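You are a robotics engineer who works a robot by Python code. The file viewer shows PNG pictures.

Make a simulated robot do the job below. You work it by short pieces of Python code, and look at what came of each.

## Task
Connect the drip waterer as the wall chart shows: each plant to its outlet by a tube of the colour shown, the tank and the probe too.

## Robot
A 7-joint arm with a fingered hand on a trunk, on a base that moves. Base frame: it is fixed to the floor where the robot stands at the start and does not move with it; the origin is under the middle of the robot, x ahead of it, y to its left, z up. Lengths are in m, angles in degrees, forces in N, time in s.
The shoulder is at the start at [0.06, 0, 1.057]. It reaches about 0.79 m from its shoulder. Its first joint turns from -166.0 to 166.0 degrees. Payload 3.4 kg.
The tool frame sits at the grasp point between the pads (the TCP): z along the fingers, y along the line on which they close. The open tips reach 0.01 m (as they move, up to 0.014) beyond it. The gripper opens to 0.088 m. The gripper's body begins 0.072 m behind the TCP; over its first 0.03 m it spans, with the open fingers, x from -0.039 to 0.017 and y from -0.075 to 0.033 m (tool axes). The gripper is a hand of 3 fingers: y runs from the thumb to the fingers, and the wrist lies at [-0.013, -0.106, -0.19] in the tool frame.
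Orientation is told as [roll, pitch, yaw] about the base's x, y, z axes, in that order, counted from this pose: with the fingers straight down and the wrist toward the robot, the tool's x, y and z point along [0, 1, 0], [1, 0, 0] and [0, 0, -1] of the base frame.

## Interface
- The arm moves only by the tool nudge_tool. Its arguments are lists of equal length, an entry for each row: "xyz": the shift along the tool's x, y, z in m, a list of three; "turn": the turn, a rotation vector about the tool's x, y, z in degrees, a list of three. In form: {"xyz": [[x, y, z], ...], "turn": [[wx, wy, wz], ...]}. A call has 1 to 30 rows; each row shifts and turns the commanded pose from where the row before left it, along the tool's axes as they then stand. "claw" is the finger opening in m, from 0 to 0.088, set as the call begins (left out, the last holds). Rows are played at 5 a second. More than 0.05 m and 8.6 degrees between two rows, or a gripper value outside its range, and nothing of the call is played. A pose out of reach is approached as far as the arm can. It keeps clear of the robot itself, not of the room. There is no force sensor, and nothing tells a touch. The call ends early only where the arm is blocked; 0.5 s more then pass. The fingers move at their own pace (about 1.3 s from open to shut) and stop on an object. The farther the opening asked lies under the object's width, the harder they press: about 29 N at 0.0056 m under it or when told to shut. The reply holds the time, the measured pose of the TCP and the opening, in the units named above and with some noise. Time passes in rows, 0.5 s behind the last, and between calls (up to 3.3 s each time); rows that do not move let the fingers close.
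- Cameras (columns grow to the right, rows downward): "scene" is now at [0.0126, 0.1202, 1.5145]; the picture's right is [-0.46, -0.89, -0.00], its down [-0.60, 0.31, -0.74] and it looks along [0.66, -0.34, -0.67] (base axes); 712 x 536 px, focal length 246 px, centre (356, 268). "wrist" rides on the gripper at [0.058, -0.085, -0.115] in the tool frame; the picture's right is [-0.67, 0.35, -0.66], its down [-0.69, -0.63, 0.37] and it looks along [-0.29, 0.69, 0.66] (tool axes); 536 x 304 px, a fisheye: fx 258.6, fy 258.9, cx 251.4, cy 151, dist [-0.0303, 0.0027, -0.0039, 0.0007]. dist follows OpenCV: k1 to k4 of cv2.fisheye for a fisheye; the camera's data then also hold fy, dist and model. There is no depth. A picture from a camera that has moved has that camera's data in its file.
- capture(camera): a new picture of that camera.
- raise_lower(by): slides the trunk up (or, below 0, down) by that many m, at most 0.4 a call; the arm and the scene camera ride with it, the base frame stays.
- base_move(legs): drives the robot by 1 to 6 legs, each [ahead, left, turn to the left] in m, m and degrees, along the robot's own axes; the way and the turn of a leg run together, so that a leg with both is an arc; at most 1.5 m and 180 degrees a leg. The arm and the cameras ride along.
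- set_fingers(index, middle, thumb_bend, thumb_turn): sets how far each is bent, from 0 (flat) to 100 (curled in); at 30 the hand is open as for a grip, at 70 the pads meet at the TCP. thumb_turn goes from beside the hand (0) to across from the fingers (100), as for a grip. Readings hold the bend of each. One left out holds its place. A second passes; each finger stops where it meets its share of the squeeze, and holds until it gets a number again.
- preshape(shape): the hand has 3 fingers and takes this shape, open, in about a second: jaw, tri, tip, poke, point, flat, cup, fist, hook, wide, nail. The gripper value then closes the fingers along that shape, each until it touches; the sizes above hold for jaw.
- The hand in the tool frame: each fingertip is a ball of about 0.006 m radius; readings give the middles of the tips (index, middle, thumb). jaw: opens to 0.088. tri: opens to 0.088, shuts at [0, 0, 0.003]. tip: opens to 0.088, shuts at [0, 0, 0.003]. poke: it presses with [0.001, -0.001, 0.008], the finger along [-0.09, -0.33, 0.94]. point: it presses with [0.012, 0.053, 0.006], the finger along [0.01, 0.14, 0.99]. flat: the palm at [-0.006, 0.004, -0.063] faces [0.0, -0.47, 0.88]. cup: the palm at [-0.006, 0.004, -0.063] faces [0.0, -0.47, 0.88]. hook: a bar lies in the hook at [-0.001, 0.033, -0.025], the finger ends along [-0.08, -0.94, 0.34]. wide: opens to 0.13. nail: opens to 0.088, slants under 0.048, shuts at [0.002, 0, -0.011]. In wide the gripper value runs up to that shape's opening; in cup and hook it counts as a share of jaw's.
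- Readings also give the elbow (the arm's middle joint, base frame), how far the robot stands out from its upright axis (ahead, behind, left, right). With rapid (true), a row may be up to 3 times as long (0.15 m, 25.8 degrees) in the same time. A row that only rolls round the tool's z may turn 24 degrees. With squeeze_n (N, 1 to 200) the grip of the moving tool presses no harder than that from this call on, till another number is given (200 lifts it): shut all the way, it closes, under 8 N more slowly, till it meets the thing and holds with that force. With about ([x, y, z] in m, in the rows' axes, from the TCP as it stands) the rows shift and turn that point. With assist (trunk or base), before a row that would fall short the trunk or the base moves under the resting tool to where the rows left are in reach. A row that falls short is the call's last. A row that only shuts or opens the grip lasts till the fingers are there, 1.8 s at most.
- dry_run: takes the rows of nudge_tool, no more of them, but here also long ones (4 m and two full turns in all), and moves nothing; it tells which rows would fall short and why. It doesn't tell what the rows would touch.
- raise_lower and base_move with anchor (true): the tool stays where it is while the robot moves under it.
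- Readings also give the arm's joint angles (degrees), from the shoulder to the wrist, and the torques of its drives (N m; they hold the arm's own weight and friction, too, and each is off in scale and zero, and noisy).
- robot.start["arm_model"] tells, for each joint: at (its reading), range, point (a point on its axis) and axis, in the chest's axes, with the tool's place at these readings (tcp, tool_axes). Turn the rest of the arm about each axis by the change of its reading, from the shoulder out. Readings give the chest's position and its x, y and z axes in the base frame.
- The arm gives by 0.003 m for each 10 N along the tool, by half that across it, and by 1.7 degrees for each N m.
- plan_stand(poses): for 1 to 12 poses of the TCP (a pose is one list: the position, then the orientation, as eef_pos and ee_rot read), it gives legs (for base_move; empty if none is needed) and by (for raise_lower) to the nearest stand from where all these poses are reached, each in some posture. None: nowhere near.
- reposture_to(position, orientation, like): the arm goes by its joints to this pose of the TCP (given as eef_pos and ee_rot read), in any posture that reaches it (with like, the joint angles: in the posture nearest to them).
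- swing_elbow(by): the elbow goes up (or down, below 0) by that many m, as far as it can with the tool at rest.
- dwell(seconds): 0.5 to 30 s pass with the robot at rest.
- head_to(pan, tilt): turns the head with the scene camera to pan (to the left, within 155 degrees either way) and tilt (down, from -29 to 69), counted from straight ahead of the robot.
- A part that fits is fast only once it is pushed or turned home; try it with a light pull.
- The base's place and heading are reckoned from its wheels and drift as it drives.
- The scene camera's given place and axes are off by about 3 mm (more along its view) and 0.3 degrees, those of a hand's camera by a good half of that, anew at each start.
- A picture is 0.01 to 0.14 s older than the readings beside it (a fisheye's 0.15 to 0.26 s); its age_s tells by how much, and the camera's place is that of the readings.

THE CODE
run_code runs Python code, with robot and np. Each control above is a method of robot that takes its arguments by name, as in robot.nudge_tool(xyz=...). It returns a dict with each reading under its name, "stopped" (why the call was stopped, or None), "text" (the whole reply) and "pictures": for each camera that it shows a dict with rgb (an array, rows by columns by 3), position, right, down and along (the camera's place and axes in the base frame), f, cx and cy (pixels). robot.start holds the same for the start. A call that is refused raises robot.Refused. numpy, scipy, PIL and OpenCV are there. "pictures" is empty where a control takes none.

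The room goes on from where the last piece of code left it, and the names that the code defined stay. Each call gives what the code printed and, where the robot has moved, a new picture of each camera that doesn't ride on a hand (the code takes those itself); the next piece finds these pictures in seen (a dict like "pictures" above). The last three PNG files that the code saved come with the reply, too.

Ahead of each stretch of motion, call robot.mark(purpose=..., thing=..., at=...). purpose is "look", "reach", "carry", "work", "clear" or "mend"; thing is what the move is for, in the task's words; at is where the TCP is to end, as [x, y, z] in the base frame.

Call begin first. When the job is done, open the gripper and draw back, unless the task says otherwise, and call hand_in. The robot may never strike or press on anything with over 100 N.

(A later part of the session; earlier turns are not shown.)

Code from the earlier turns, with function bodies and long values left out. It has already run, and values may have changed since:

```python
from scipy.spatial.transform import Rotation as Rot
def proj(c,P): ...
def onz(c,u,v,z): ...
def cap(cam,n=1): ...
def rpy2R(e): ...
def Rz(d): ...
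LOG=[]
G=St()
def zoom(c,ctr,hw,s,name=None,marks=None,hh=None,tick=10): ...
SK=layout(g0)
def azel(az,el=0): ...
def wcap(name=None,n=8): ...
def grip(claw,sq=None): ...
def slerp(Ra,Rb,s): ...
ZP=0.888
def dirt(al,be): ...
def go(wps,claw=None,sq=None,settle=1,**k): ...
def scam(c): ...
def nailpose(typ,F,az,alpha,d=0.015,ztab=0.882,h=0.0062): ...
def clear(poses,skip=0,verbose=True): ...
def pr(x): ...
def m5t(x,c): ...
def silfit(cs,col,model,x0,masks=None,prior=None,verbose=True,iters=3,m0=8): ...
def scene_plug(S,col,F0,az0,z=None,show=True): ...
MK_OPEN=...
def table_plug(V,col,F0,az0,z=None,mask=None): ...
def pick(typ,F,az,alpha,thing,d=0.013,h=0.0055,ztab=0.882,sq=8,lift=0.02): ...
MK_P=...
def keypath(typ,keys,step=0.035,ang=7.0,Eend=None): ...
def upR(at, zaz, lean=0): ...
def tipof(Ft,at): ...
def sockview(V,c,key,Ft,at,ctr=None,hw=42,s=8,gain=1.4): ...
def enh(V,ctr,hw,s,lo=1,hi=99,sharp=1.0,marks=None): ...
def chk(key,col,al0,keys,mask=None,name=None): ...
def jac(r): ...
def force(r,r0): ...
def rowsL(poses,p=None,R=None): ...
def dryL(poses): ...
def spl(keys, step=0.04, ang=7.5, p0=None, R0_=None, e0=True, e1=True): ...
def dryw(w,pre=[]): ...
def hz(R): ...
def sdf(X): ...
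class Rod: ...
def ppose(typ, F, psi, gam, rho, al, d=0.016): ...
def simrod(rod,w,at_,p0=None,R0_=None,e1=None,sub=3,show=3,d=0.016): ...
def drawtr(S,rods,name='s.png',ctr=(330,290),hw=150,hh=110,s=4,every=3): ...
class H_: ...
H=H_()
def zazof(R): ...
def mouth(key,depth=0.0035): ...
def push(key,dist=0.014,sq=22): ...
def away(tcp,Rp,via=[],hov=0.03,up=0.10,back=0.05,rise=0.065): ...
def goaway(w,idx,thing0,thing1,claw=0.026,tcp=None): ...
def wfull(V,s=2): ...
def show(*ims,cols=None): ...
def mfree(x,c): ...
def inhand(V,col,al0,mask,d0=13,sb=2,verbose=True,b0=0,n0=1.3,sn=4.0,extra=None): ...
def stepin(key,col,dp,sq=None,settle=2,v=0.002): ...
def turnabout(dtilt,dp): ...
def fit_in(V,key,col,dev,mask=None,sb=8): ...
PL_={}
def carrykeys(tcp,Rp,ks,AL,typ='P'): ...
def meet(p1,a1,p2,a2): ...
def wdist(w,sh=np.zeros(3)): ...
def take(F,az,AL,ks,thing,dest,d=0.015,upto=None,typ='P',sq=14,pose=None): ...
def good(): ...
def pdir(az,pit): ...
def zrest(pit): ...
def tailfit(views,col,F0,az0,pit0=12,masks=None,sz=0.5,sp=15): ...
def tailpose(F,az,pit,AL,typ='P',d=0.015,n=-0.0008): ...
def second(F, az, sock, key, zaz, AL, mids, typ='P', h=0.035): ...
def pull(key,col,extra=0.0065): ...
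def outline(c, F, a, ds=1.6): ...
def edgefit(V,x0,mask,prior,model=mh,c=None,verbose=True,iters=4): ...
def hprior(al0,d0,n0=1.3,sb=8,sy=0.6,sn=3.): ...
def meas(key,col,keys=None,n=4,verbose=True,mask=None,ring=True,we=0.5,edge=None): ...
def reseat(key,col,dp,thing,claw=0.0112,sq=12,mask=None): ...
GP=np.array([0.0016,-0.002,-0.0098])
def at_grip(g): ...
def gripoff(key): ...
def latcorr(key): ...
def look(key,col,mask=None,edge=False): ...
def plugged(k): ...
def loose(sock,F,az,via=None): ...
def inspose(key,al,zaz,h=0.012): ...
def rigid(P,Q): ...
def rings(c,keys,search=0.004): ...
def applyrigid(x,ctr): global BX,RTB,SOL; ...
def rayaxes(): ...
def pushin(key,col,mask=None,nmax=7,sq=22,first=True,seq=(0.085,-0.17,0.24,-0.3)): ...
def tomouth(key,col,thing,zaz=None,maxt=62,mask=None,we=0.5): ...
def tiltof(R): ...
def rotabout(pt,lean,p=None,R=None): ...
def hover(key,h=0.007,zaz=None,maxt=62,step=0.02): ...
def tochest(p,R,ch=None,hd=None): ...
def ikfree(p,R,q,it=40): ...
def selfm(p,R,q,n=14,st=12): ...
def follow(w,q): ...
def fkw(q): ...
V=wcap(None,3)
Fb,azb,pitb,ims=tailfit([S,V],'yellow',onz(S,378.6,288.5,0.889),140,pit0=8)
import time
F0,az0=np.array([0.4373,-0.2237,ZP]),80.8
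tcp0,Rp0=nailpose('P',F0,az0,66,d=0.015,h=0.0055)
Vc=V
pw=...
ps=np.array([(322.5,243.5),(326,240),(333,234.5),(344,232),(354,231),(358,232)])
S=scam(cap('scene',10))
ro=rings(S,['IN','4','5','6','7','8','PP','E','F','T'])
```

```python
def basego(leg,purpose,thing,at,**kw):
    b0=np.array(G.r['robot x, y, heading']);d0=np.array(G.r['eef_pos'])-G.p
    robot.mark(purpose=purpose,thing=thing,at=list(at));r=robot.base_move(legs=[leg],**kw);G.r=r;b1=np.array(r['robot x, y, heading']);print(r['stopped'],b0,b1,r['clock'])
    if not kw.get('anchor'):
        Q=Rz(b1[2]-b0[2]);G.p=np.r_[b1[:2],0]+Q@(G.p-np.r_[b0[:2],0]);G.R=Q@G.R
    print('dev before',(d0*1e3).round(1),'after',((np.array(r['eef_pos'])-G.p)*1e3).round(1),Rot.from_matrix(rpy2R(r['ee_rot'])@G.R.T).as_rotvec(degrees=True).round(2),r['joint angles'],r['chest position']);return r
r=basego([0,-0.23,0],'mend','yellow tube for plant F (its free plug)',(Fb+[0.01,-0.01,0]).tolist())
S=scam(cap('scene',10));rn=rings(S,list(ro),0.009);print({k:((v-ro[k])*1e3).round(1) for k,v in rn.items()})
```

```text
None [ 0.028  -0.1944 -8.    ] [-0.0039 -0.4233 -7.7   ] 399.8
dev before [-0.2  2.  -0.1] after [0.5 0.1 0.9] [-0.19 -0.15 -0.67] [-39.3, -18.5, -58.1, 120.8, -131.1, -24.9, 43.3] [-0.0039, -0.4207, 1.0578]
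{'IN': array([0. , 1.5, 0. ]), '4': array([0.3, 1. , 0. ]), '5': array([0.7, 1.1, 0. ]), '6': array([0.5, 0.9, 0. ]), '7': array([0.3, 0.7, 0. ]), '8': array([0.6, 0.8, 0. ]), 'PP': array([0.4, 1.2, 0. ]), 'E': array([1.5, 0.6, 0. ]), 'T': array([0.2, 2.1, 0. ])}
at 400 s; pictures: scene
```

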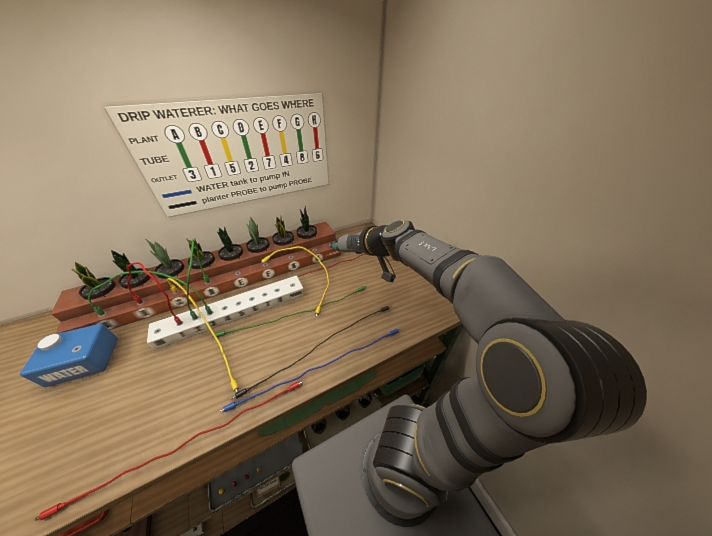

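```python
ks_=list(rn);x,ctr,res=rigid([ro[k] for k in ks_],[rn[k] for k in ks_]);print(x);T=applyrigid(x,ctr);Fb=T(Fb)
Fb2,azb2,pitb2,ims=tailfit([S],'yellow',Fb,azb,pit0=10);print(Fb,Fb2,azb2,pitb2)
AL=60
tcp,Rp=tailpose(Fb,azb,8,AL,d=0.015)
pts=[Fb,Fb-azel(azb)*0.03+[0,0,0.005],(0.56,-0.555,0.91),(0.65,-0.585,0.93),(0.75,-0.565,0.95),(0.785,-0.5,0.95),(0.785,-0.445,0.94),(0.78,-0.418,0.938)]
rod0=Rod(pts,L=0.48,Lg=0.14);print(rod0.len0)
for i in range(6):rod0.step((Fb,azel(azb)),None)
def trial(ks,rod0,tcp,Rp,AL,show=2,pre=None,al=None):
    w2,idx2=spl(carrykeys(tcp,Rp,ks,AL),p0=tcp,R0_=Rp);rod=rod0.copy();at_=dirt(AL+2 if al is None else al,0);Ft_=GP+at_*0.015;p,R=tcp,Rp;tr=[];wd=wdist(w2)
    for i,x in enumerate(w2):
        for k in range(1,4):
            pp=p+(x[0]-p)*k/3;RR=slerp(R,x[1],k/3);rod.step((pp+RR@Ft_,RR@at_),None)
        p,R=x[0],x[1];m=R.T@rod.moment();tr.append(rod.X.copy())
        if show and(i%show==show-1 or i==len(w2)-1 or i+1 in idx2):print('*' if i+1 in idx2 else ' ',i,p.round(2),'wd %.2f'%wd[i],'tail',*rod.tail(),'My %.0f |M| %.0f'%(m[1],np.linalg.norm(m)))
    for k in range(10):rod.step((p+R@Ft_,R@at_),None)
    print('end',*rod.tail());rod.tr=tr+[rod.X.copy()];return w2,idx2,rod
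ks=[((0.47,-0.47,1.0),135,-25,0),((0.43,-0.48,1.13),125,-45,15),((0.39,-0.53,1.25),110,-62,45),((0.42,-0.54,1.31),75,-62,70),((0.52,-0.49,1.29),42,-35,90),((0.61,-0.46,1.22),32,10,100),((0.69,-0.445,1.10),28,55,110),(SK['F']+[-0.003,0,.042],24,86,119)]
w2,idx2,rod=trial(ks,rod0,tcp,Rp,AL);drawtr(S,[rod],ctr=(300,250),hw=130,hh=130,s=4)
```

```text
[0.4553 1.0786 0.047 ]
fit [ 500.16 -482.6   887.98  128.45   11.28] rms 0.94
[ 0.4948 -0.4794  0.888 ] [ 0.5002 -0.4826  0.888 ] 128.44814947166023 11.282936204308728
0.4653787788443859
  1 [ 0.5  -0.49  0.9 ] wd 0.47 tail [ 0.782 -0.409  0.937] 83 1 My 3 |M| 5
* 2 [ 0.5  -0.49  0.91] wd 0.48 tail [ 0.782 -0.409  0.937] 83 2 My 3 |M| 4
  3 [ 0.5  -0.48  0.93] wd 0.49 tail [ 0.782 -0.409  0.937] 84 2 My 2 |M| 3
  5 [ 0.48 -0.48  0.97] wd 0.52 tail [ 0.782 -0.408  0.937] 83 2 My -0 |M| 1
* 6 [ 0.48 -0.47  0.99] wd 0.52 tail [ 0.781 -0.408  0.936] 84 2 My 0 |M| 0
  7 [ 0.47 -0.47  1.02] wd 0.51 tail [ 0.782 -0.408  0.936] 80 1 My 1 |M| 1
  9 [ 0.44 -0.48  1.09] wd 0.47 tail [ 0.782 -0.408  0.937] 55 3 My 3 |M| 4
* 10 [ 0.43 -0.48  1.12] wd 0.45 tail [ 0.781 -0.412  0.938] 36 6 My 5 |M| 6
  11 [ 0.43 -0.49  1.14] wd 0.43 tail [ 0.777 -0.419  0.937] 24 2 My 6 |M| 7
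  13 [ 0.41 -0.5   1.19] wd 0.38 tail [ 0.721 -0.44   0.908] 24 -12 My 6 |M| 7
  15 [ 0.4  -0.52  1.22] wd 0.34 tail [ 0.699 -0.465  0.889] 18 -39 My 10 |M| 11
* 17 [ 0.4  -0.53  1.25] wd 0.31 tail [ 0.664 -0.505  0.885] 13 -41 My 8 |M| 8
  19 [ 0.4  -0.54  1.27] wd 0.27 tail [ 0.619 -0.52   0.888] 16 -33 My 5 |M| 5
  21 [ 0.41 -0.54  1.29] wd 0.25 tail [ 0.599 -0.526  0.888] 17 -38 My 5 |M| 6
  23 [ 0.42 -0.55  1.3 ] wd 0.24 tail [ 0.588 -0.53   0.888] 18 -42 My 4 |M| 6
* 24 [ 0.43 -0.55  1.3 ] wd 0.24 tail [ 0.587 -0.531  0.888] 19 -43 My 4 |M| 6
  25 [ 0.44 -0.55  1.3 ] wd 0.25 tail [ 0.586 -0.531  0.888] 20 -42 My 3 |M| 7
  27 [ 0.46 -0.54  1.3 ] wd 0.27 tail [ 0.585 -0.532  0.887] 21 -40 My 2 |M| 7
  29 [ 0.48 -0.52  1.29] wd 0.30 tail [ 0.585 -0.532  0.887] 20 -39 My 1 |M| 8
  31 [ 0.51 -0.51  1.29] wd 0.34 tail [ 0.585 -0.532  0.887] 17 -38 My 0 |M| 8
* 32 [ 0.52 -0.5   1.28] wd 0.35 tail [ 0.585 -0.532  0.887] 15 -38 My -0 |M| 8
  33 [ 0.54 -0.5   1.28] wd 0.36 tail [ 0.585 -0.532  0.887] 14 -37 My -1 |M| 8
  35 [ 0.56 -0.49  1.26] wd 0.37 tail [ 0.586 -0.532  0.887] 14 -37 My -1 |M| 10
  37 [ 0.59 -0.48  1.24] wd 0.37 tail [ 0.586 -0.532  0.887] 15 -37 My -2 |M| 12
* 39 [ 0.62 -0.47  1.21] wd 0.38 tail [ 0.586 -0.532  0.887] 15 -37 My -3 |M| 12
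  41 [ 0.64 -0.46  1.18] wd 0.39 tail [ 0.586 -0.532  0.887] 17 -37 My -3 |M| 13
  43 [ 0.67 -0.46  1.14] wd 0.40 tail [ 0.586 -0.533  0.887] 18 -38 My -4 |M| 13
* 45 [ 0.7  -0.45  1.1 ] wd 0.43 tail [ 0.586 -0.533  0.887] 15 -42 My -5 |M| 12
  47 [ 0.74 -0.44  1.04] wd 0.47 tail [ 0.586 -0.533  0.887] 359 -51 My -6 |M| 10
* 49 [ 0.77 -0.42  0.99] wd 0.51 tail [ 0.585 -0.534  0.887] 310 -42 My -9 |M| 10
end [ 0.582 -0.537  0.887] 289 -16
at 400 s; pictures: s.png
```

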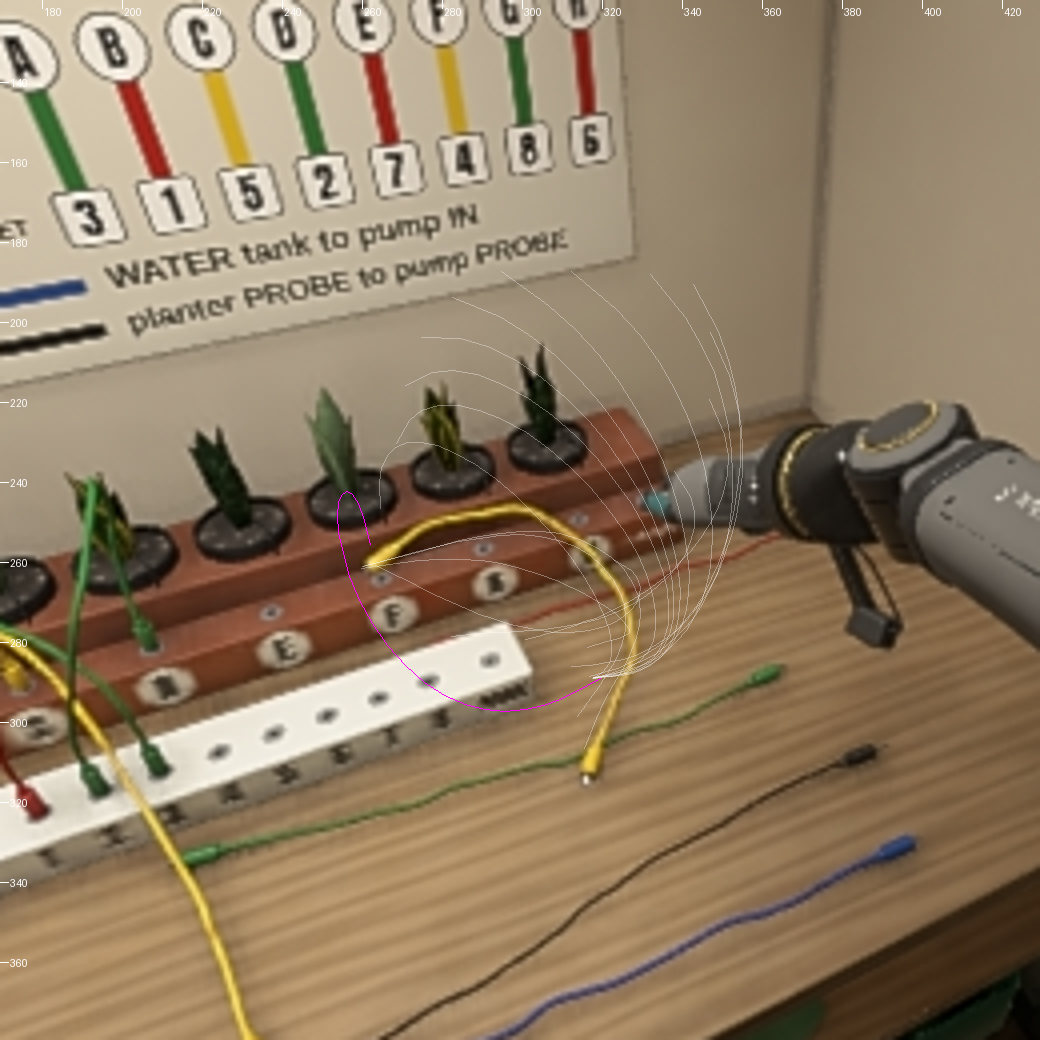

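```python
ks=[((0.48,-0.47,1.0),133,-25,0),((0.465,-0.47,1.15),120,-48,18),((0.455,-0.50,1.30),100,-65,45),((0.47,-0.52,1.39),62,-66,72),((0.555,-0.485,1.33),38,-35,88),((0.63,-0.46,1.22),32,10,100),((0.70,-0.44,1.10),28,55,110),(SK['F']+[-0.003,0,.042],24,86,119)]
w2,idx2,rod=trial(ks,rod0,tcp,Rp,AL,show=3);drawtr(S,[rod],ctr=(300,230),hw=130,hh=130,s=4)
w,idx=spl([(tcp+[0,0,0.11],slerp(G.R,Rp,0.9)),(tcp+[0,0,0.03],Rp,1.3)]);dryw(w+[(tcp,Rp)]);d=dryw(w2,w+[(tcp,Rp)]);clear(w2[3:])
print(follow(w+[(tcp,Rp)]+w2,G.r['joint angles'])[::4].round(0))
```

```text
* 2 [ 0.5  -0.49  0.91] wd 0.48 tail [ 0.783 -0.409  0.937] 84 2 My 3 |M| 4
  5 [ 0.49 -0.48  0.97] wd 0.52 tail [ 0.782 -0.409  0.937] 84 2 My -0 |M| 1
* 6 [ 0.49 -0.47  0.99] wd 0.52 tail [ 0.781 -0.408  0.936] 85 2 My -0 |M| 1
  8 [ 0.48 -0.47  1.05] wd 0.50 tail [ 0.782 -0.408  0.937] 80 2 My 1 |M| 1
* 11 [ 0.47 -0.47  1.14] wd 0.45 tail [ 0.781 -0.408  0.937] 47 2 My 4 |M| 4
  14 [ 0.47 -0.48  1.22] wd 0.39 tail [ 0.762 -0.421  0.936] 23 -6 My 7 |M| 7
  17 [ 0.46 -0.5   1.28] wd 0.34 tail [ 0.686 -0.461  0.89 ] 18 -47 My 8 |M| 8
* 18 [ 0.46 -0.5   1.3 ] wd 0.32 tail [ 0.676 -0.475  0.905] 18 -45 My 6 |M| 6
  20 [ 0.46 -0.51  1.33] wd 0.31 tail [ 0.603 -0.509  0.888] 13 -63 My 6 |M| 6
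  23 [ 0.47 -0.52  1.36] wd 0.31 tail [ 0.461 -0.548  0.896] 359 -89 My 2 |M| 4
  26 [ 0.48 -0.53  1.38] wd 0.33 tail [ 0.453 -0.557  0.912] 229 -90 My 1 |M| 5
* 27 [ 0.48 -0.53  1.38] wd 0.34 tail [ 0.454 -0.559  0.911] 225 -89 My 1 |M| 6
  29 [ 0.5  -0.52  1.36] wd 0.35 tail [ 0.46  -0.561  0.902] 223 -89 My 1 |M| 7
  32 [ 0.54 -0.5   1.33] wd 0.39 tail [ 0.469 -0.557  0.887] 52 -87 My 0 |M| 7
* 33 [ 0.56 -0.5   1.32] wd 0.40 tail [ 0.469 -0.557  0.887] 43 -82 My 0 |M| 7
  35 [ 0.58 -0.49  1.29] wd 0.40 tail [ 0.468 -0.557  0.887] 40 -74 My -0 |M| 7
  38 [ 0.61 -0.48  1.24] wd 0.39 tail [ 0.468 -0.557  0.887] 45 -68 My -1 |M| 8
* 40 [ 0.64 -0.47  1.21] wd 0.39 tail [ 0.468 -0.557  0.887] 52 -68 My -1 |M| 9
  41 [ 0.65 -0.47  1.19] wd 0.40 tail [ 0.468 -0.557  0.887] 58 -70 My -1 |M| 10
  44 [ 0.68 -0.45  1.14] wd 0.42 tail [ 0.467 -0.557  0.887] 94 -74 My -2 |M| 11
* 46 [ 0.71 -0.44  1.09] wd 0.44 tail [ 0.466 -0.557  0.887] 131 -70 My -1 |M| 11
  47 [ 0.73 -0.44  1.07] wd 0.46 tail [ 0.465 -0.558  0.887] 146 -63 My -1 |M| 11
* 50 [ 0.77 -0.42  0.99] wd 0.51 tail [ 0.459 -0.56   0.887] 169 -32 My 0 |M| 13
end [ 0.453 -0.563  0.887] 171 -28
14 rows (every 1): every row is in reach

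51 rows (every 3): every row is in reach

clearance mm (row, ball): {}
[[ -37.  -15.  -56.  119. -133.  -30.   50.]
 [ -32.   10.  -54.  100. -128.  -60.   80.]
 [ -20.   32.  -48.   89. -115.  -80.   89.]
 [ -12.   48.  -41.   85. -108.  -83.   86.]
 [ -10.   50.  -40.   82. -108.  -86.   89.]
 [   1.   56.  -33.   64. -104. -112.  115.]
 [   4.   37.  -31.   87.  -89. -113.  129.]
 [   2.   14.  -32.  110.  -73.  -98.  138.]
 [  -3.  -11.  -29.  126.  -57.  -67.  132.]
 [   2.  -25.   -8.  131.   -8.  -41.   92.]
 [  14.  -19.   16.  124.   38.  -56.   46.]
 [  15.   -0.   27.  115.   39.  -83.   15.]
 [  10.   17.   26.  106.   28.  -96.  -13.]
 [   8.   22.   19.  108.   12.  -86.  -32.]
 [   6.   24.   15.  106.    2.  -65.  -46.]
 [   2.   32.   11.   94.   -4.  -39.  -60.]
 [  -5.   51.    7.   67.   -6.   -8.  -70.]]
at 400 s; pictures: scene, s.png
```

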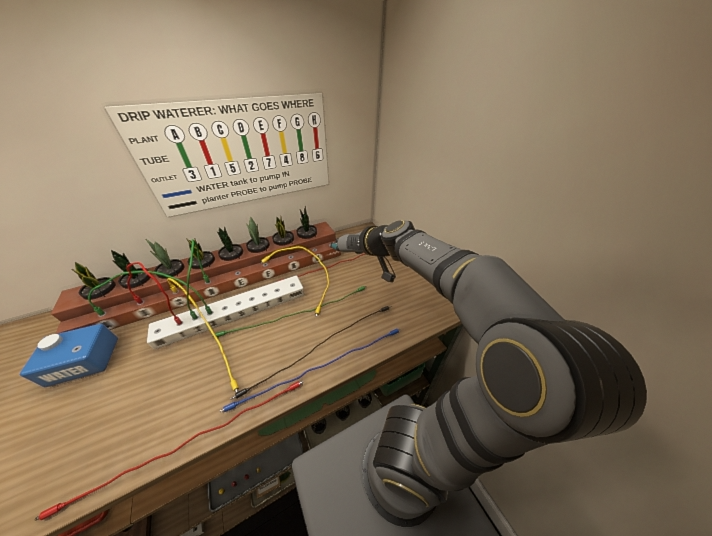

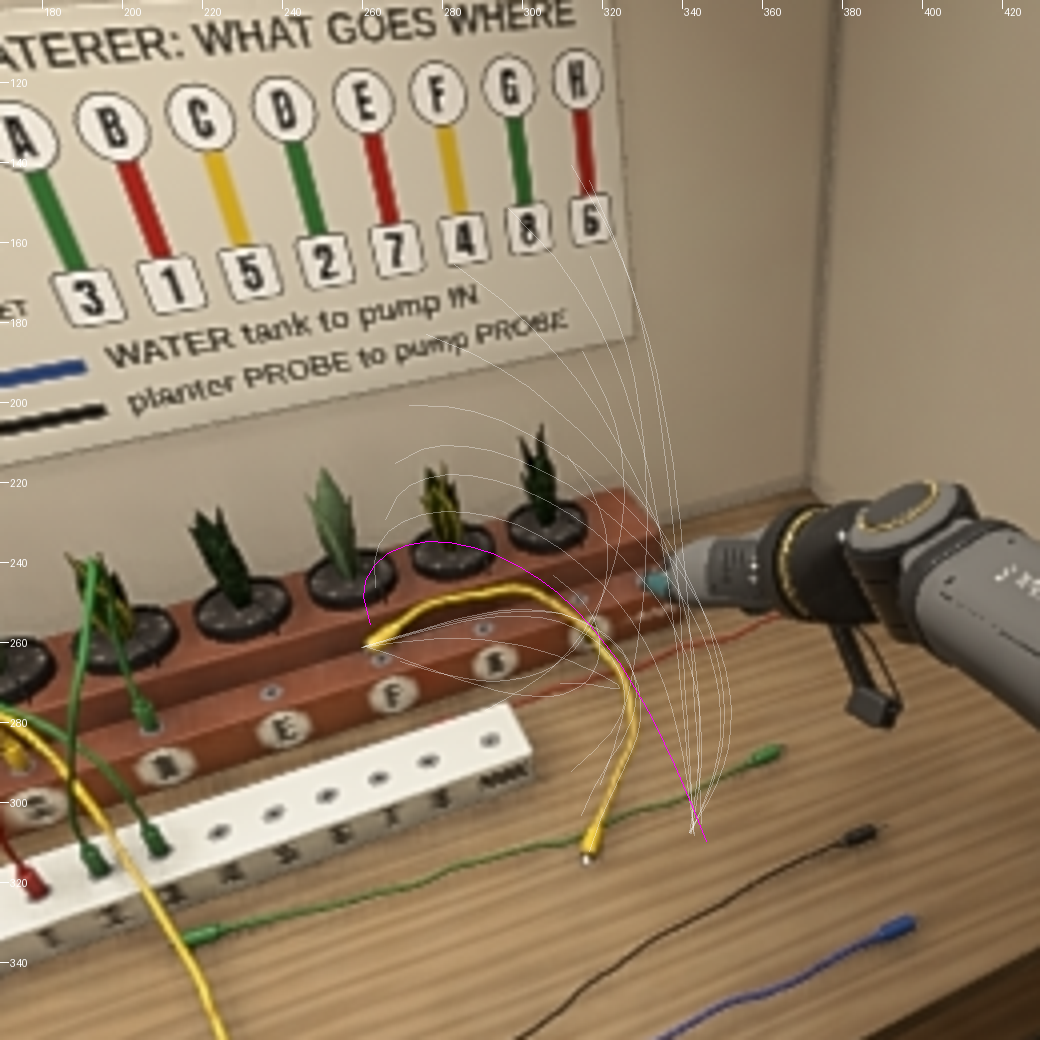

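```python
robot.mark(purpose='reach',thing='yellow tube for plant F',at=tcp.tolist())
r=go(w,settle=1,ang=8.5)
V=wcap();F,az,pit,ims=tailfit([V],'yellow',Fb,azb,pit0=10,masks=[MK_OPEN],sp=5);print(F,az,pit)
show(wfull(V),*ims)
```

```text
t 403.5 cmd [ 0.5039 -0.4875  0.9086] dev mm [2.8 0.1 0.8] deg [-0.1 -0.3 -1. ] gap 0.0262 q [ -11   48  -39   84 -109  -81   87] elb [ 0.27 -0.44  1.21] tq [0.01, -11.24, -2.51, -4.56, 0.54, -0.29, 0.04] chest z 1.0582
fit [ 493.49 -478.87  888.17  133.2     9.02] rms 0.96
[ 0.4935 -0.4789  0.8882] 133.19567184468488 9.024771328814714
at 404 s; pictures: scene, p95.png
```

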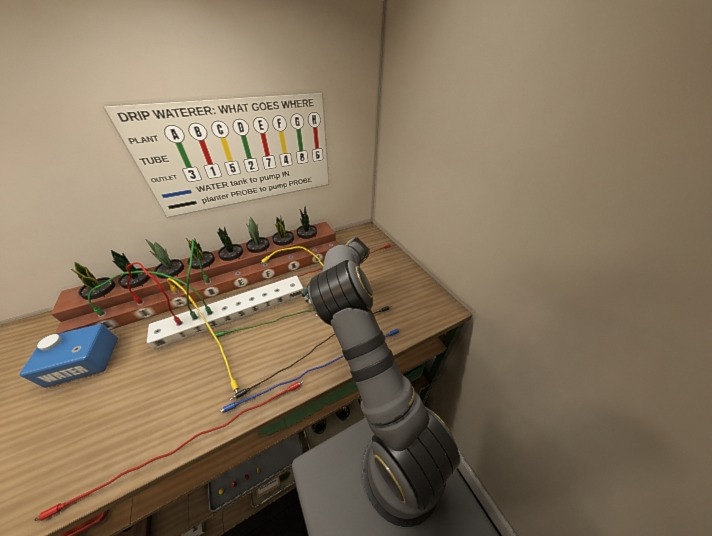

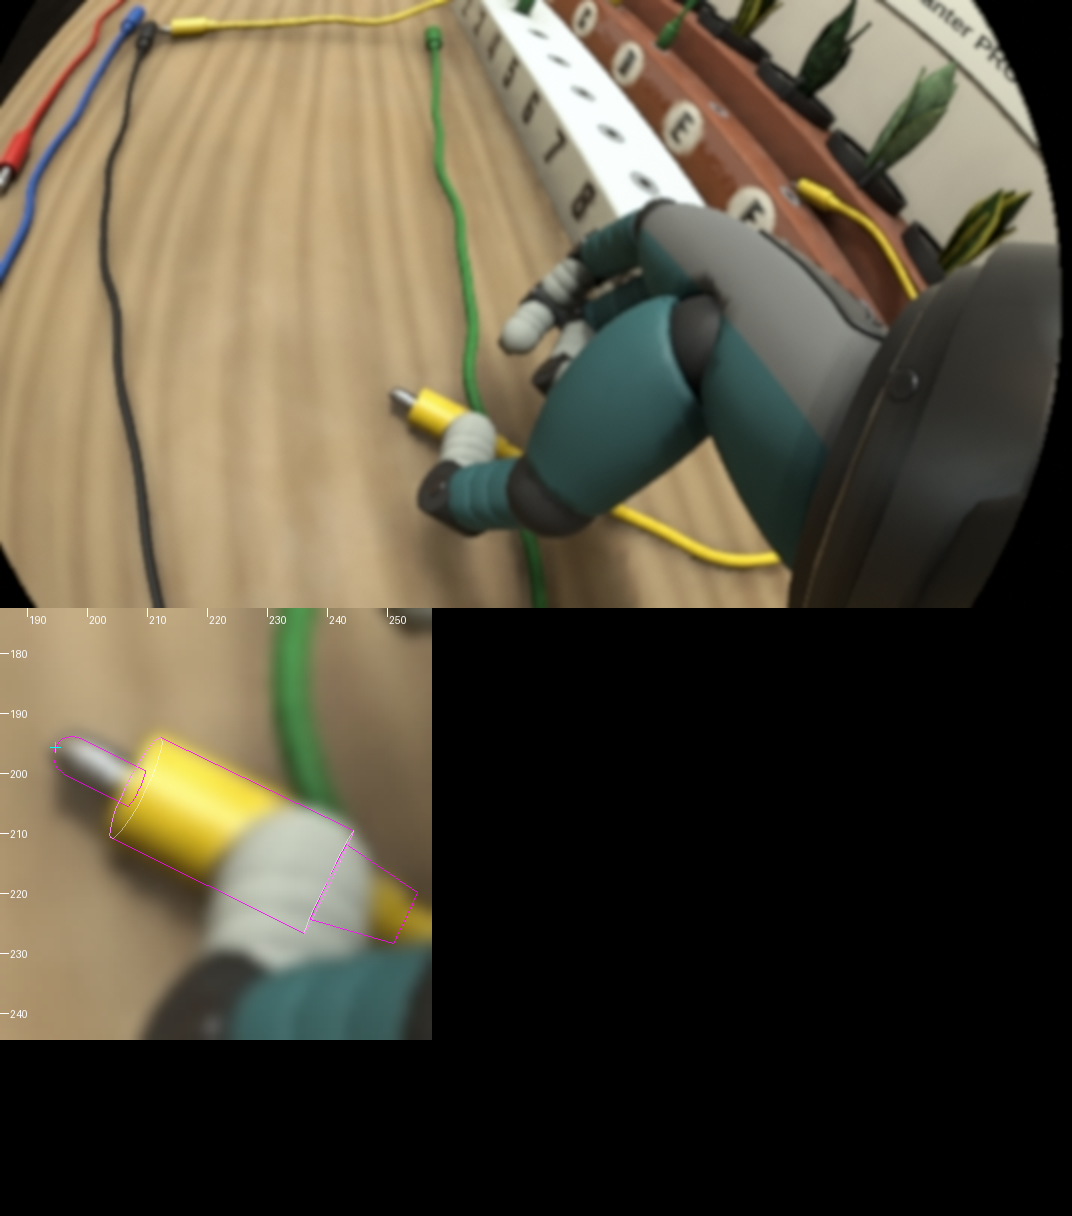

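```python
a_=azel(az);t_=azel(az-90)
for uv in[(238,203),(235,196),(234,187),(235,176),(236,165),(234,150),(264,268),(269,290)]:
    P=onz(V,*uv,0.8845);print(uv,'back %.1f side %.1f'%(-(P-F)@a_*1e3,(P-F)@t_*1e3))
tcp,Rp=tailpose(F,az,pit,60,d=0.014)
for tp in G.r['fingertips']:P=tcp+Rp@np.array(tp);print('tip back %.1f side %.1f z %.1f'%(-(P-F)@a_*1e3,(P-F)@t_*1e3,(P[2]-0.882)*1e3))
```

```text
(238, 203) back 17.4 side 13.8
(235, 196) back 13.3 side 17.6
(234, 187) back 9.6 side 23.8
(235, 176) back 6.2 side 32.7
(236, 165) back 2.6 side 42.2
(234, 150) back -4.9 side 54.2
(264, 268) back 51.8 side -20.1
(269, 290) back 60.5 side -32.4
tip back 14.6 side 20.2 z 7.0
tip back 32.3 side -0.8 z 31.3
tip back 13.7 side -19.4 z 8.5
at 404 s; pictures: none, as the robot has not moved
```

```python
tcp,Rp=tailpose(F,az,5,60,d=0.0155);tcp[2]-=0.0012
p1=tcp+a_*0.0155
r=go([(p1+[0,0,0.008],Rp,0.012),(p1,Rp,0.004),(tcp,Rp,0.005)],claw=0.022,sq=8,settle=1)
V=wcap(None,4);print(r['fingertips'])
F2,az2,pit2,ims=tailfit([V],'yellow',F,az,pit0=5,masks=[MK_OPEN],sp=5);print(F2,az2,pit2,'back',-(F2-F)@a_*1e3,'side',(F2-F)@t_*1e3)
show(enh(V,(240,190),45,7),*ims)
```

```text
t 405.8 cmd [ 0.5025 -0.487   0.877 ] dev mm [ 3.1  0.3 -0.3] deg [-0.3 -0.3 -0.7] gap 0.0218 q [  -8   53  -37   83 -107  -82   86] elb [ 0.28 -0.45  1.19] tq [0.77, -10.51, -2.65, -4.53, 0.41, -0.13, 0.04] chest z 1.0581
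[[0.0021, 0.0167, -0.0108], [-0.0065, -0.0028, -0.0394], [0.0017, -0.0179, -0.0111]]
fit [ 495.52 -482.76  888.3   127.51    9.53] rms 1.03
[ 0.4955 -0.4828  0.8883] 127.50732604299475 9.530065906212492 back 4.2275429857121365 side -1.1865317628134835
at 406 s; pictures: scene, p96.png
```

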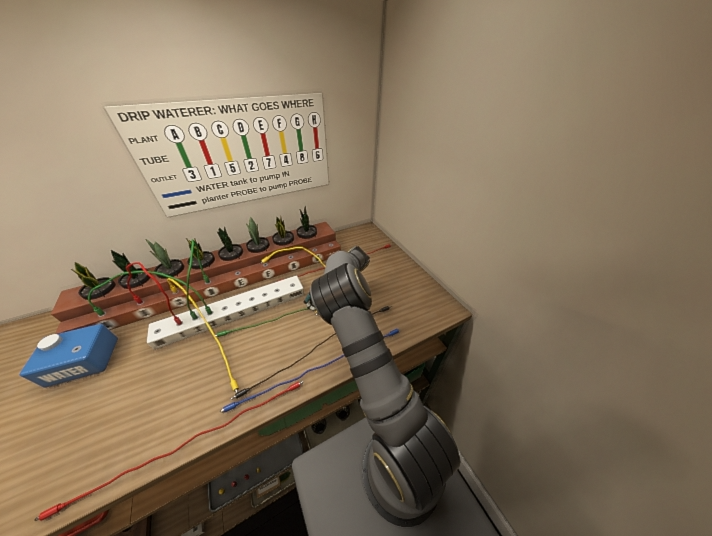

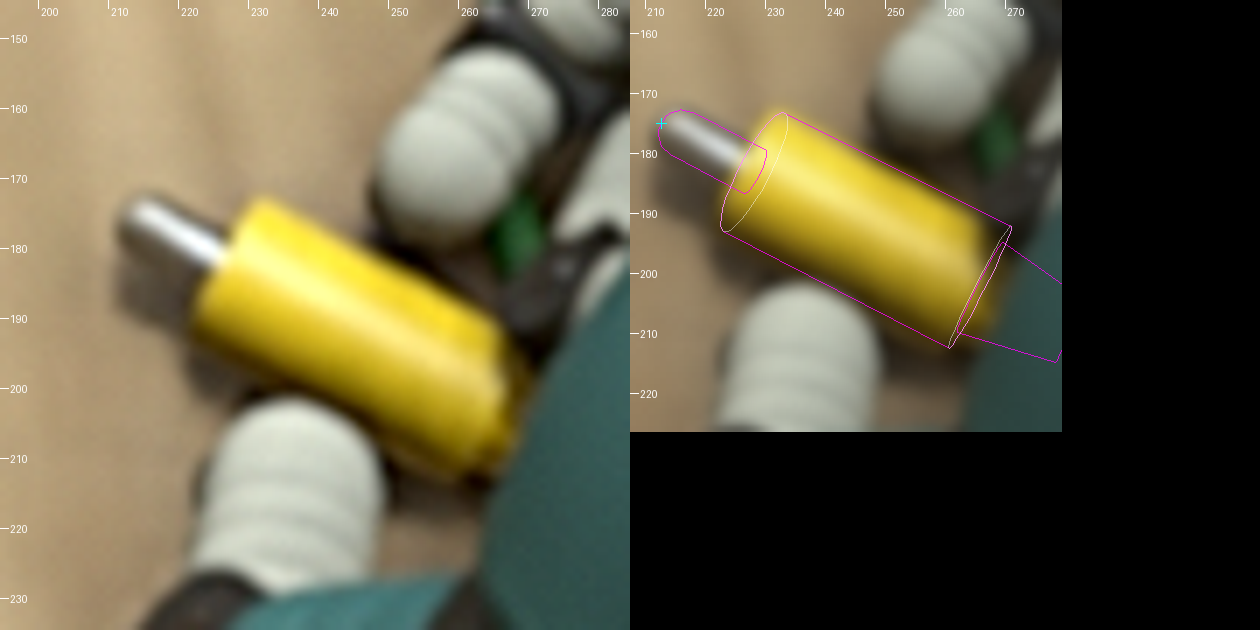

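```python
tcp=G.p-a_*0.004+t_*0.0003
go([(tcp,Rp)],settle=0,quiet=True);grip(0.0,8)
robot.mark(purpose='carry',thing='yellow tube to plant F',at=(SK['F']+[0,0,0.055]).tolist())
r=go([(G.p,None),(tcp+[0,0,0.02],Rp,0.007)],settle=0)
H.Vlift=wcap(None,3);Ft,at,x=inhand(H.Vlift,'yellow',60,MK_P,d0=14,b0=0,sb=2,verbose=True,n0=1.3);show(enh(H.Vlift,(238,190),36,8))
```

```text
t 408.1 gap 0.007 tips [[0.0029, 0.0079, -0.0101], [-0.0071, -0.0025, -0.0445], [0.002, -0.0134, -0.0112]] bend [74.0, 97.0, 50.0, 100.0] dev [ 1.  -0.2  0.4] tq [0.52, -10.58, -2.81, -3.6, -0.13, -0.07, 0.0]
t 409.4 cmd [ 0.5055 -0.4897  0.897 ] dev mm [ 2.9 -0.6 -1.6] deg [-0.2 -0.3 -0.6] gap 0.0062 q [  -8   51  -38   82 -108  -83   88] elb [ 0.28 -0.45  1.2 ] tq [-0.2, -11.88, -2.58, -4.77, 0.53, -0.35, 0.07] chest z 1.0582
fit [  1.96  -2.13 -10.39  68.19   1.36  12.84] rms 1.05
n 0.7 pin tip [23.2 -1.6 -1.9]
at 410 s; pictures: scene, p97.png
```

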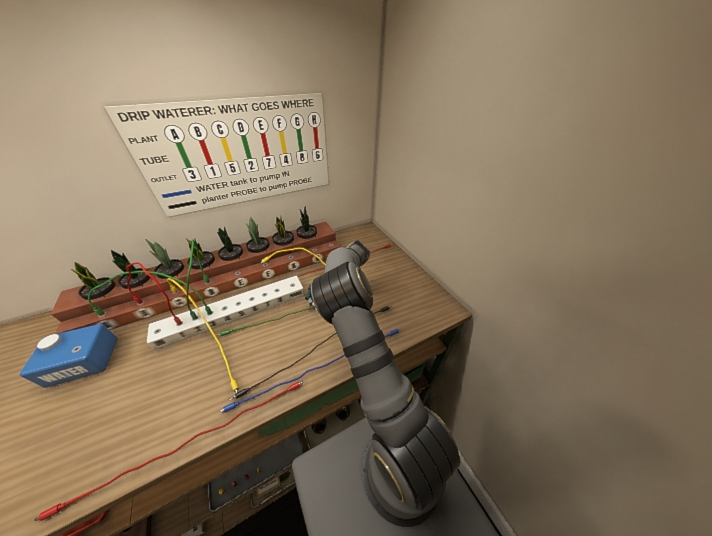

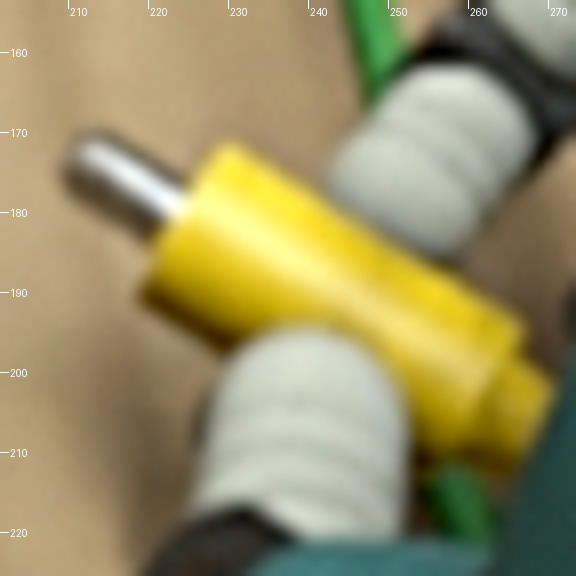

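```python
def trial2(ks,rod0,AL,al,d,show=3):
    keys=[ppose('P',k[0],*k[1:4],k[4] if len(k)>4 else AL,d=d) for k in ks];w2,idx2=spl(keys);rod=rod0.copy();at_=dirt(al,0);Ft_=GP+at_*d;p,R=G.p,G.R;tr=[];wd=wdist(w2);Q=follow(w2,G.r['joint angles'])
    for i,x in enumerate(w2):
        for k in range(1,4):
            pp=p+(x[0]-p)*k/3;RR=slerp(R,x[1],k/3);rod.step((pp+RR@Ft_,RR@at_),None)
        p,R=x[0],x[1];m=R.T@rod.moment();tr.append(rod.X.copy())
        if show and(i%show==show-1 or i==len(w2)-1):print(i,p.round(2),'wd %.2f J6 %.0f'%(wd[i],Q[i,5]),'tail',*rod.tail(),'My %.0f |M| %.0f'%(m[1],np.linalg.norm(m)))
    for k in range(10):rod.step((p+R@Ft_,R@at_),None)
    print('end',*rod.tail());rod.tr=tr+[rod.X.copy()];return w2,idx2,rod
ks=[((0.485,-0.475,1.0),122,-20,12),((0.475,-0.475,1.15),116,-48,38),((0.46,-0.50,1.30),102,-68,58),((0.465,-0.52,1.385),62,-68,72),((0.58,-0.48,1.33),36,-45,92),((0.665,-0.455,1.23),30,-5,106),((0.725,-0.435,1.11),26,48,118,64),(SK['F']+[-0.003,0,.040],22,88,125,62)]
w2,idx2,rod=trial2(ks,rod0,66,68,0.013);d=dryw(w2);clear(w2[3:]);drawtr(S,[rod],ctr=(300,230),hw=130,hh=130,s=4)
```

```text
2 [ 0.49 -0.48  0.96] wd 0.46 J6 -92 tail [ 0.782 -0.41   0.937] 85 2 My 1 |M| 2
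5 [ 0.49 -0.48  1.04] wd 0.44 J6 -98 tail [ 0.781 -0.409  0.936] 80 1 My 3 |M| 3
8 [ 0.48 -0.47  1.12] wd 0.39 J6 -99 tail [ 0.781 -0.409  0.936] 59 1 My 3 |M| 3
11 [ 0.47 -0.48  1.22] wd 0.34 J6 -85 tail [ 0.77  -0.416  0.936] 24 -5 My 7 |M| 7
14 [ 0.47 -0.5   1.29] wd 0.30 J6 -58 tail [ 0.685 -0.465  0.896] 17 -49 My 7 |M| 8
17 [ 0.47 -0.52  1.34] wd 0.30 J6 -36 tail [ 0.562 -0.523  0.888] 10 -70 My 4 |M| 5
20 [ 0.47 -0.53  1.37] wd 0.33 J6 -42 tail [ 0.453 -0.551  0.905] 307 -90 My 1 |M| 4
23 [ 0.49 -0.52  1.37] wd 0.36 J6 -69 tail [ 0.456 -0.555  0.902] 217 -89 My 0 |M| 5
26 [ 0.55 -0.5   1.34] wd 0.43 J6 -101 tail [ 0.478 -0.548  0.887] 141 -87 My -0 |M| 5
29 [ 0.6  -0.49  1.31] wd 0.48 J6 -108 tail [ 0.477 -0.548  0.887] 84 -73 My 1 |M| 4
32 [ 0.64 -0.47  1.26] wd 0.48 J6 -103 tail [ 0.477 -0.548  0.887] 90 -63 My 1 |M| 6
35 [ 0.67 -0.46  1.21] wd 0.47 J6 -91 tail [ 0.476 -0.548  0.887] 102 -59 My 0 |M| 8
38 [ 0.7  -0.45  1.17] wd 0.45 J6 -75 tail [ 0.475 -0.548  0.887] 117 -59 My -1 |M| 10
41 [ 0.73 -0.44  1.12] wd 0.46 J6 -56 tail [ 0.473 -0.548  0.887] 134 -58 My -2 |M| 12
44 [ 0.75 -0.43  1.05] wd 0.48 J6 -33 tail [ 0.47  -0.549  0.887] 151 -45 My -1 |M| 13
47 [ 0.77 -0.42  0.98] wd 0.52 J6 -8 tail [ 0.466 -0.551  0.887] 164 -25 My 1 |M| 15
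end [ 0.463 -0.553  0.887] 165 -23
48 rows (every 2): every row is in reach

clearance mm (row, ball): {'upper': (20, 44, 2)}
at 410 s; pictures: scene, s.png
```

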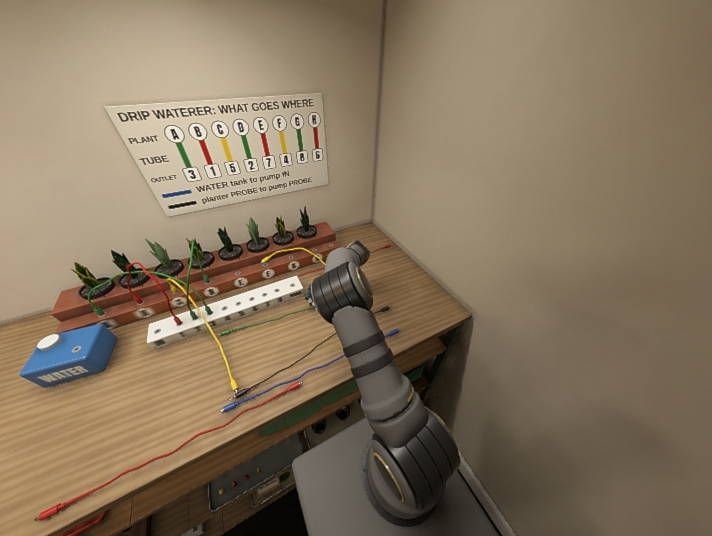

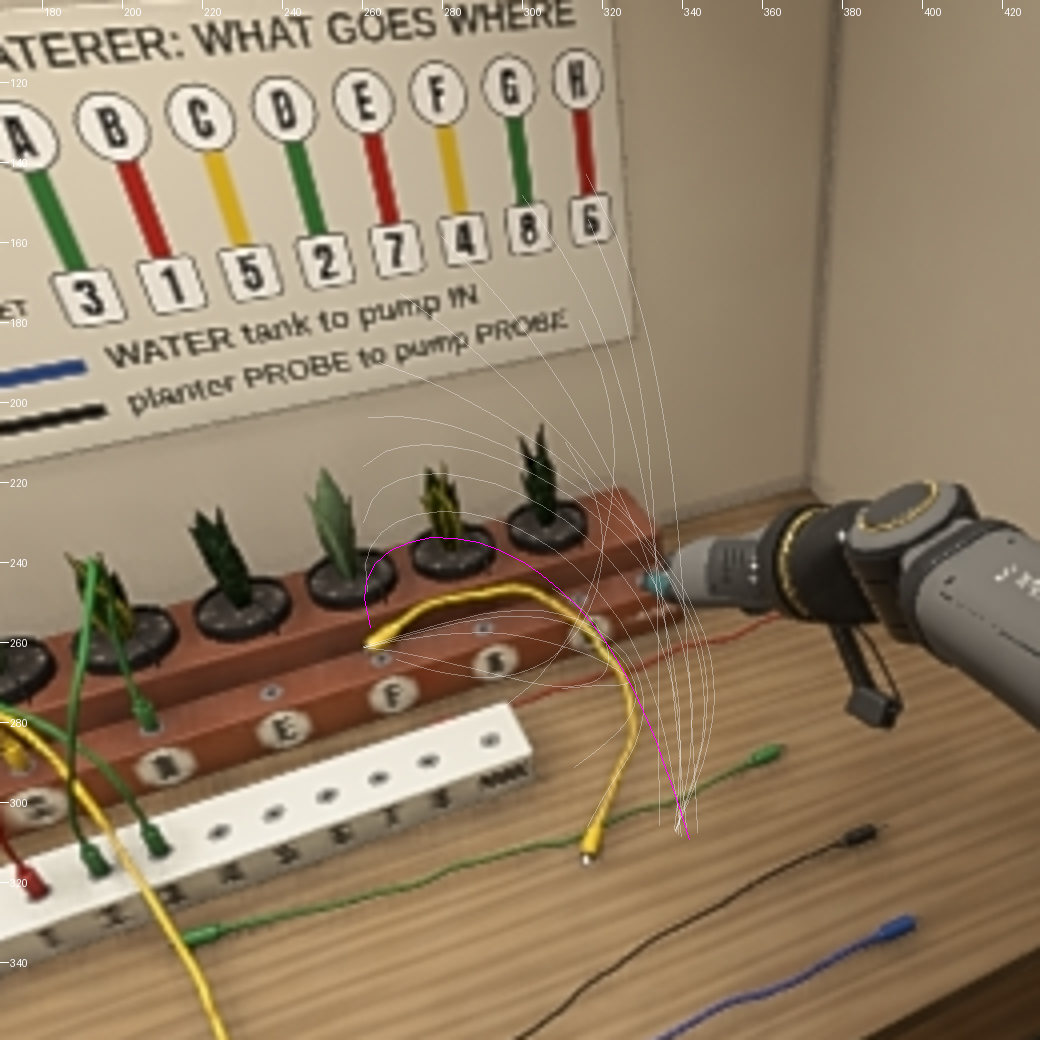

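```python
ks=[((0.485,-0.475,1.0),122,-20,12),((0.475,-0.475,1.15),116,-48,38),((0.455,-0.49,1.30),102,-68,58),((0.45,-0.50,1.39),62,-68,72),((0.57,-0.47,1.335),35,-45,92),((0.66,-0.45,1.23),28,-5,107),((0.725,-0.435,1.11),24,48,120,64),(SK['F']+[-0.003,0,.040],21,88,127,62)]
w2,idx2,rod=trial2(ks,rod0,66,68,0.013,show=0);d=dryw(w2)
if not d.get('would fall short'):
    r=go(w2[:idx2[3]],claw=0.0,sq=14,settle=0,ang=8.5)
    V=wcap(None,3);Ft,at,x=inhand(V,'yellow',68,MK_P,d0=13,b0=0,sb=2,verbose=True,n0=1.0);show(wfull(V))
```

```text
end [ 0.459 -0.532  0.887] 160 -22
48 rows (every 2): every row is in reach

t 415.3 cmd [ 0.4574 -0.5071  1.3798] dev mm [ 1.2  0.9 -0.3] deg [-0.2 -0.1 -0.5] gap 0.0046 q [ 32 -29  34 125  55 -47  39] elb [-0.01 -0.35  1.3 ] tq [0.25, -0.98, -1.39, -6.8, -0.59, -0.46, 0.05] chest z 1.0567
fit [ 1.37 -1.83 -7.16 77.79  1.18 13.81] rms 0.76
n 3.9 pin tip [24.6 -1.3 -2.1]
at 415 s; pictures: scene, p98.png
```

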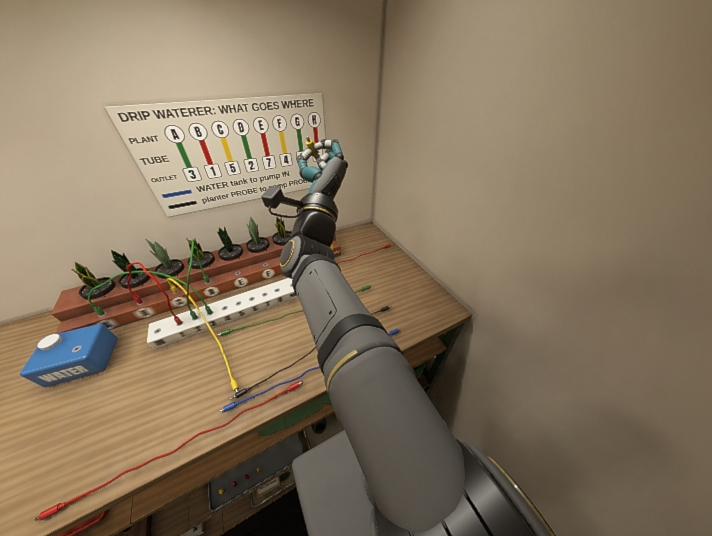

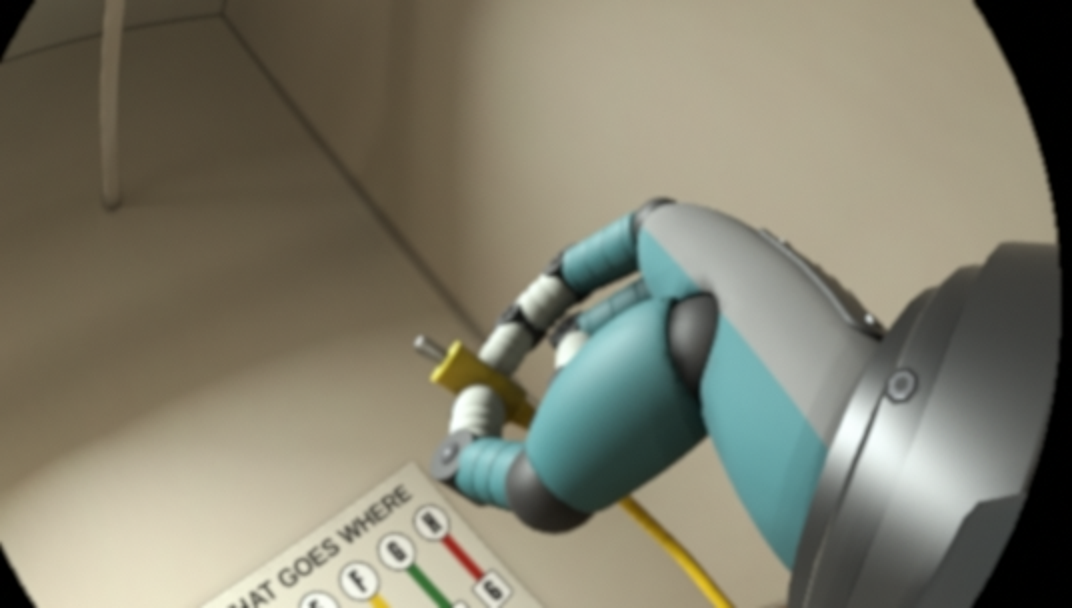

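```python
S=scam(cap('scene',12));V=wcap(None,8);Ft,at,x=inhand(V,'yellow',75,MK_P,d0=13,b0=0,sb=2,verbose=True,n0=3.0)
print(G.r['fingertips'],G.r['bend'],G.r['clock'])
tips=[G.p+G.R@np.array(t) for t in G.r['fingertips']]
show(enh(V,(245,190),36,8),enh(H.Vlift,(245,190),36,8),zoom(S,(318,160),32,9,marks=[(proj(S,np.array(tips)),(255,0,0))] if False else None))
for r_,p_,R_ in LOG[-40:]:print(r_['clock'],r_['finger_gap'],r_['fingertips'][0],r_['fingertips'][2],r_['bend'])
```

```text
fit [ 1.57 -1.77 -7.04 81.03  0.78 13.77] rms 0.8
n 4.0 pin tip [25.  -1.5 -3.3]
[[0.0034, 0.0074, -0.0095], [-0.0068, -0.0013, -0.0503], [0.0026, -0.0118, -0.0116]] [75.0, 100.0, 50.0, 100.0] 415.3
334.8 0.007 [0.0031, 0.0079, -0.0096] [0.0016, -0.0141, -0.0117] [74.0, 97.0, 50.0, 100.0]
336.2 0.0068 [0.0031, 0.0079, -0.0096] [0.0024, -0.0121, -0.0117] [74.0, 98.0, 50.0, 100.0]
339.7 0.0058 [0.0046, 0.0071, -0.0105] [0.0014, -0.0135, -0.0105] [75.0, 100.0, 50.0, 100.0]
341.1 0.0055 [0.0034, 0.0063, -0.01] [0.0014, -0.0135, -0.0105] [75.0, 100.0, 50.0, 100.0]
342.7 0.006 [0.0034, 0.0063, -0.01] [0.0023, -0.0121, -0.0114] [74.0, 100.0, 50.0, 100.0]
345.1 0.005 [0.0034, 0.0063, -0.01] [0.001, -0.0122, -0.0121] [74.0, 100.0, 50.0, 100.0]
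345.9 0.0046 [0.0034, 0.0063, -0.01] [0.001, -0.0122, -0.0121] [74.0, 100.0, 50.0, 100.0]
346.9 0.0046 [0.0034, 0.0063, -0.01] [-0.0002, -0.0127, -0.0112] [74.0, 100.0, 50.0, 100.0]
348.0 0.0047 [0.0034, 0.0063, -0.01] [-0.0002, -0.0127, -0.0112] [74.0, 100.0, 50.0, 100.0]
348.8 0.0045 [0.0034, 0.0063, -0.01] [-0.0012, -0.0118, -0.0118] [74.0, 100.0, 50.0, 100.0]
350.2 0.0032 [0.0034, 0.0063, -0.01] [0.0017, -0.0118, -0.0113] [74.0, 100.0, 50.0, 100.0]
352.6 0.0265 [0.0015, 0.0193, -0.0099] [0.0005, -0.0202, -0.0129] [69.0, 93.0, 50.0, 100.0]
356.0 0.0265 [0.0015, 0.0193, -0.0099] [0.0005, -0.0202, -0.0129] [69.0, 93.0, 50.0, 100.0]
357.2 0.0265 [0.0023, 0.018, -0.011] [0.0005, -0.0202, -0.0129] [70.0, 93.0, 50.0, 100.0]
358.1 0.0125 [0.0031, 0.0099, -0.01] [0.0018, -0.014, -0.0115] [74.0, 93.0, 50.0, 100.0]
359.6 0.008 [0.0031, 0.009, -0.0099] [0.0025, -0.0119, -0.0125] [74.0, 98.0, 50.0, 100.0]
363.7 0.0061 [0.0028, 0.0065, -0.0101] [0.0022, -0.0129, -0.0103] [74.0, 100.0, 50.0, 100.0]
364.7 0.0061 [0.0028, 0.0065, -0.0101] [0.0022, -0.0129, -0.0103] [74.0, 100.0, 50.0, 100.0]
366.1 0.0061 [0.0071, 0.0078, -0.01] [0.0014, -0.0113, -0.0118] [74.0, 100.0, 50.0, 100.0]
368.1 0.0065 [0.003, 0.0069, -0.0112] [0.0011, -0.0113, -0.0135] [75.0, 100.0, 50.0, 100.0]
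369.4 0.0065 [0.003, 0.0069, -0.0112] [0.0011, -0.0113, -0.0135] [75.0, 100.0, 50.0, 100.0]
370.3 0.0065 [0.003, 0.0069, -0.0112] [0.0001, -0.0112, -0.0132] [75.0, 100.0, 50.0, 100.0]
371.5 0.0056 [0.003, 0.0069, -0.0112] [0.0019, -0.0115, -0.0108] [75.0, 100.0, 50.0, 100.0]
372.0 0.0053 [0.0031, 0.0059, -0.0106] [0.0033, -0.012, -0.0117] [75.0, 100.0, 50.0, 100.0]
374.5 0.0269 [0.0023, 0.0197, -0.0115] [0.0019, -0.0206, -0.0118] [70.0, 93.0, 50.0, 100.0]
378.8 0.0269 [0.0023, 0.0197, -0.0115] [0.0019, -0.0206, -0.0118] [70.0, 93.0, 50.0, 100.0]
380.0 0.0269 [0.0023, 0.0197, -0.0115] [0.0019, -0.0206, -0.0118] [70.0, 93.0, 50.0, 100.0]
381.9 0.008 [0.0029, 0.0078, -0.0108] [0.0019, -0.013, -0.0123] [74.0, 98.0, 50.0, 100.0]
383.4 0.0071 [0.003, 0.0086, -0.0094] [0.0019, -0.013, -0.0123] [74.0, 100.0, 50.0, 100.0]
391.5 0.0056 [0.005, 0.0058, -0.0118] [0.0037, -0.0117, -0.0123] [75.0, 100.0, 50.0, 100.0]
392.6 0.0056 [0.005, 0.0058, -0.0118] [0.0037, -0.0117, -0.0123] [75.0, 100.0, 50.0, 100.0]
394.0 0.0 [0.0028, 0.0031, -0.0096] [0.0021, -0.0077, -0.0115] [76.0, 94.0, 52.0, 100.0]
395.5 0.0 [0.0038, 0.0024, -0.0106] [0.0017, -0.0047, -0.011] [77.0, 100.0, 55.0, 100.0]
397.9 0.0262 [0.0006, 0.0192, -0.0107] [0.002, -0.0204, -0.0118] [69.0, 93.0, 50.0, 100.0]
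403.5 0.0262 [0.0006, 0.0192, -0.0107] [0.002, -0.0204, -0.0118] [69.0, 93.0, 50.0, 100.0]
405.8 0.0218 [0.0021, 0.0167, -0.0108] [0.0017, -0.0179, -0.0111] [71.0, 93.0, 50.0, 100.0]
406.5 0.0224 [0.0018, 0.0179, -0.0109] [0.0017, -0.0179, -0.0111] [71.0, 93.0, 50.0, 100.0]
408.1 0.007 [0.0029, 0.0079, -0.0101] [0.002, -0.0134, -0.0112] [74.0, 97.0, 50.0, 100.0]
409.4 0.0062 [0.0029, 0.0079, -0.0101] [0.0026, -0.012, -0.0117] [74.0, 100.0, 50.0, 100.0]
415.3 0.0046 [0.0034, 0.0074, -0.0095] [0.0026, -0.0118, -0.0116] [75.0, 100.0, 50.0, 100.0]
at 417 s; pictures: p99.png
```

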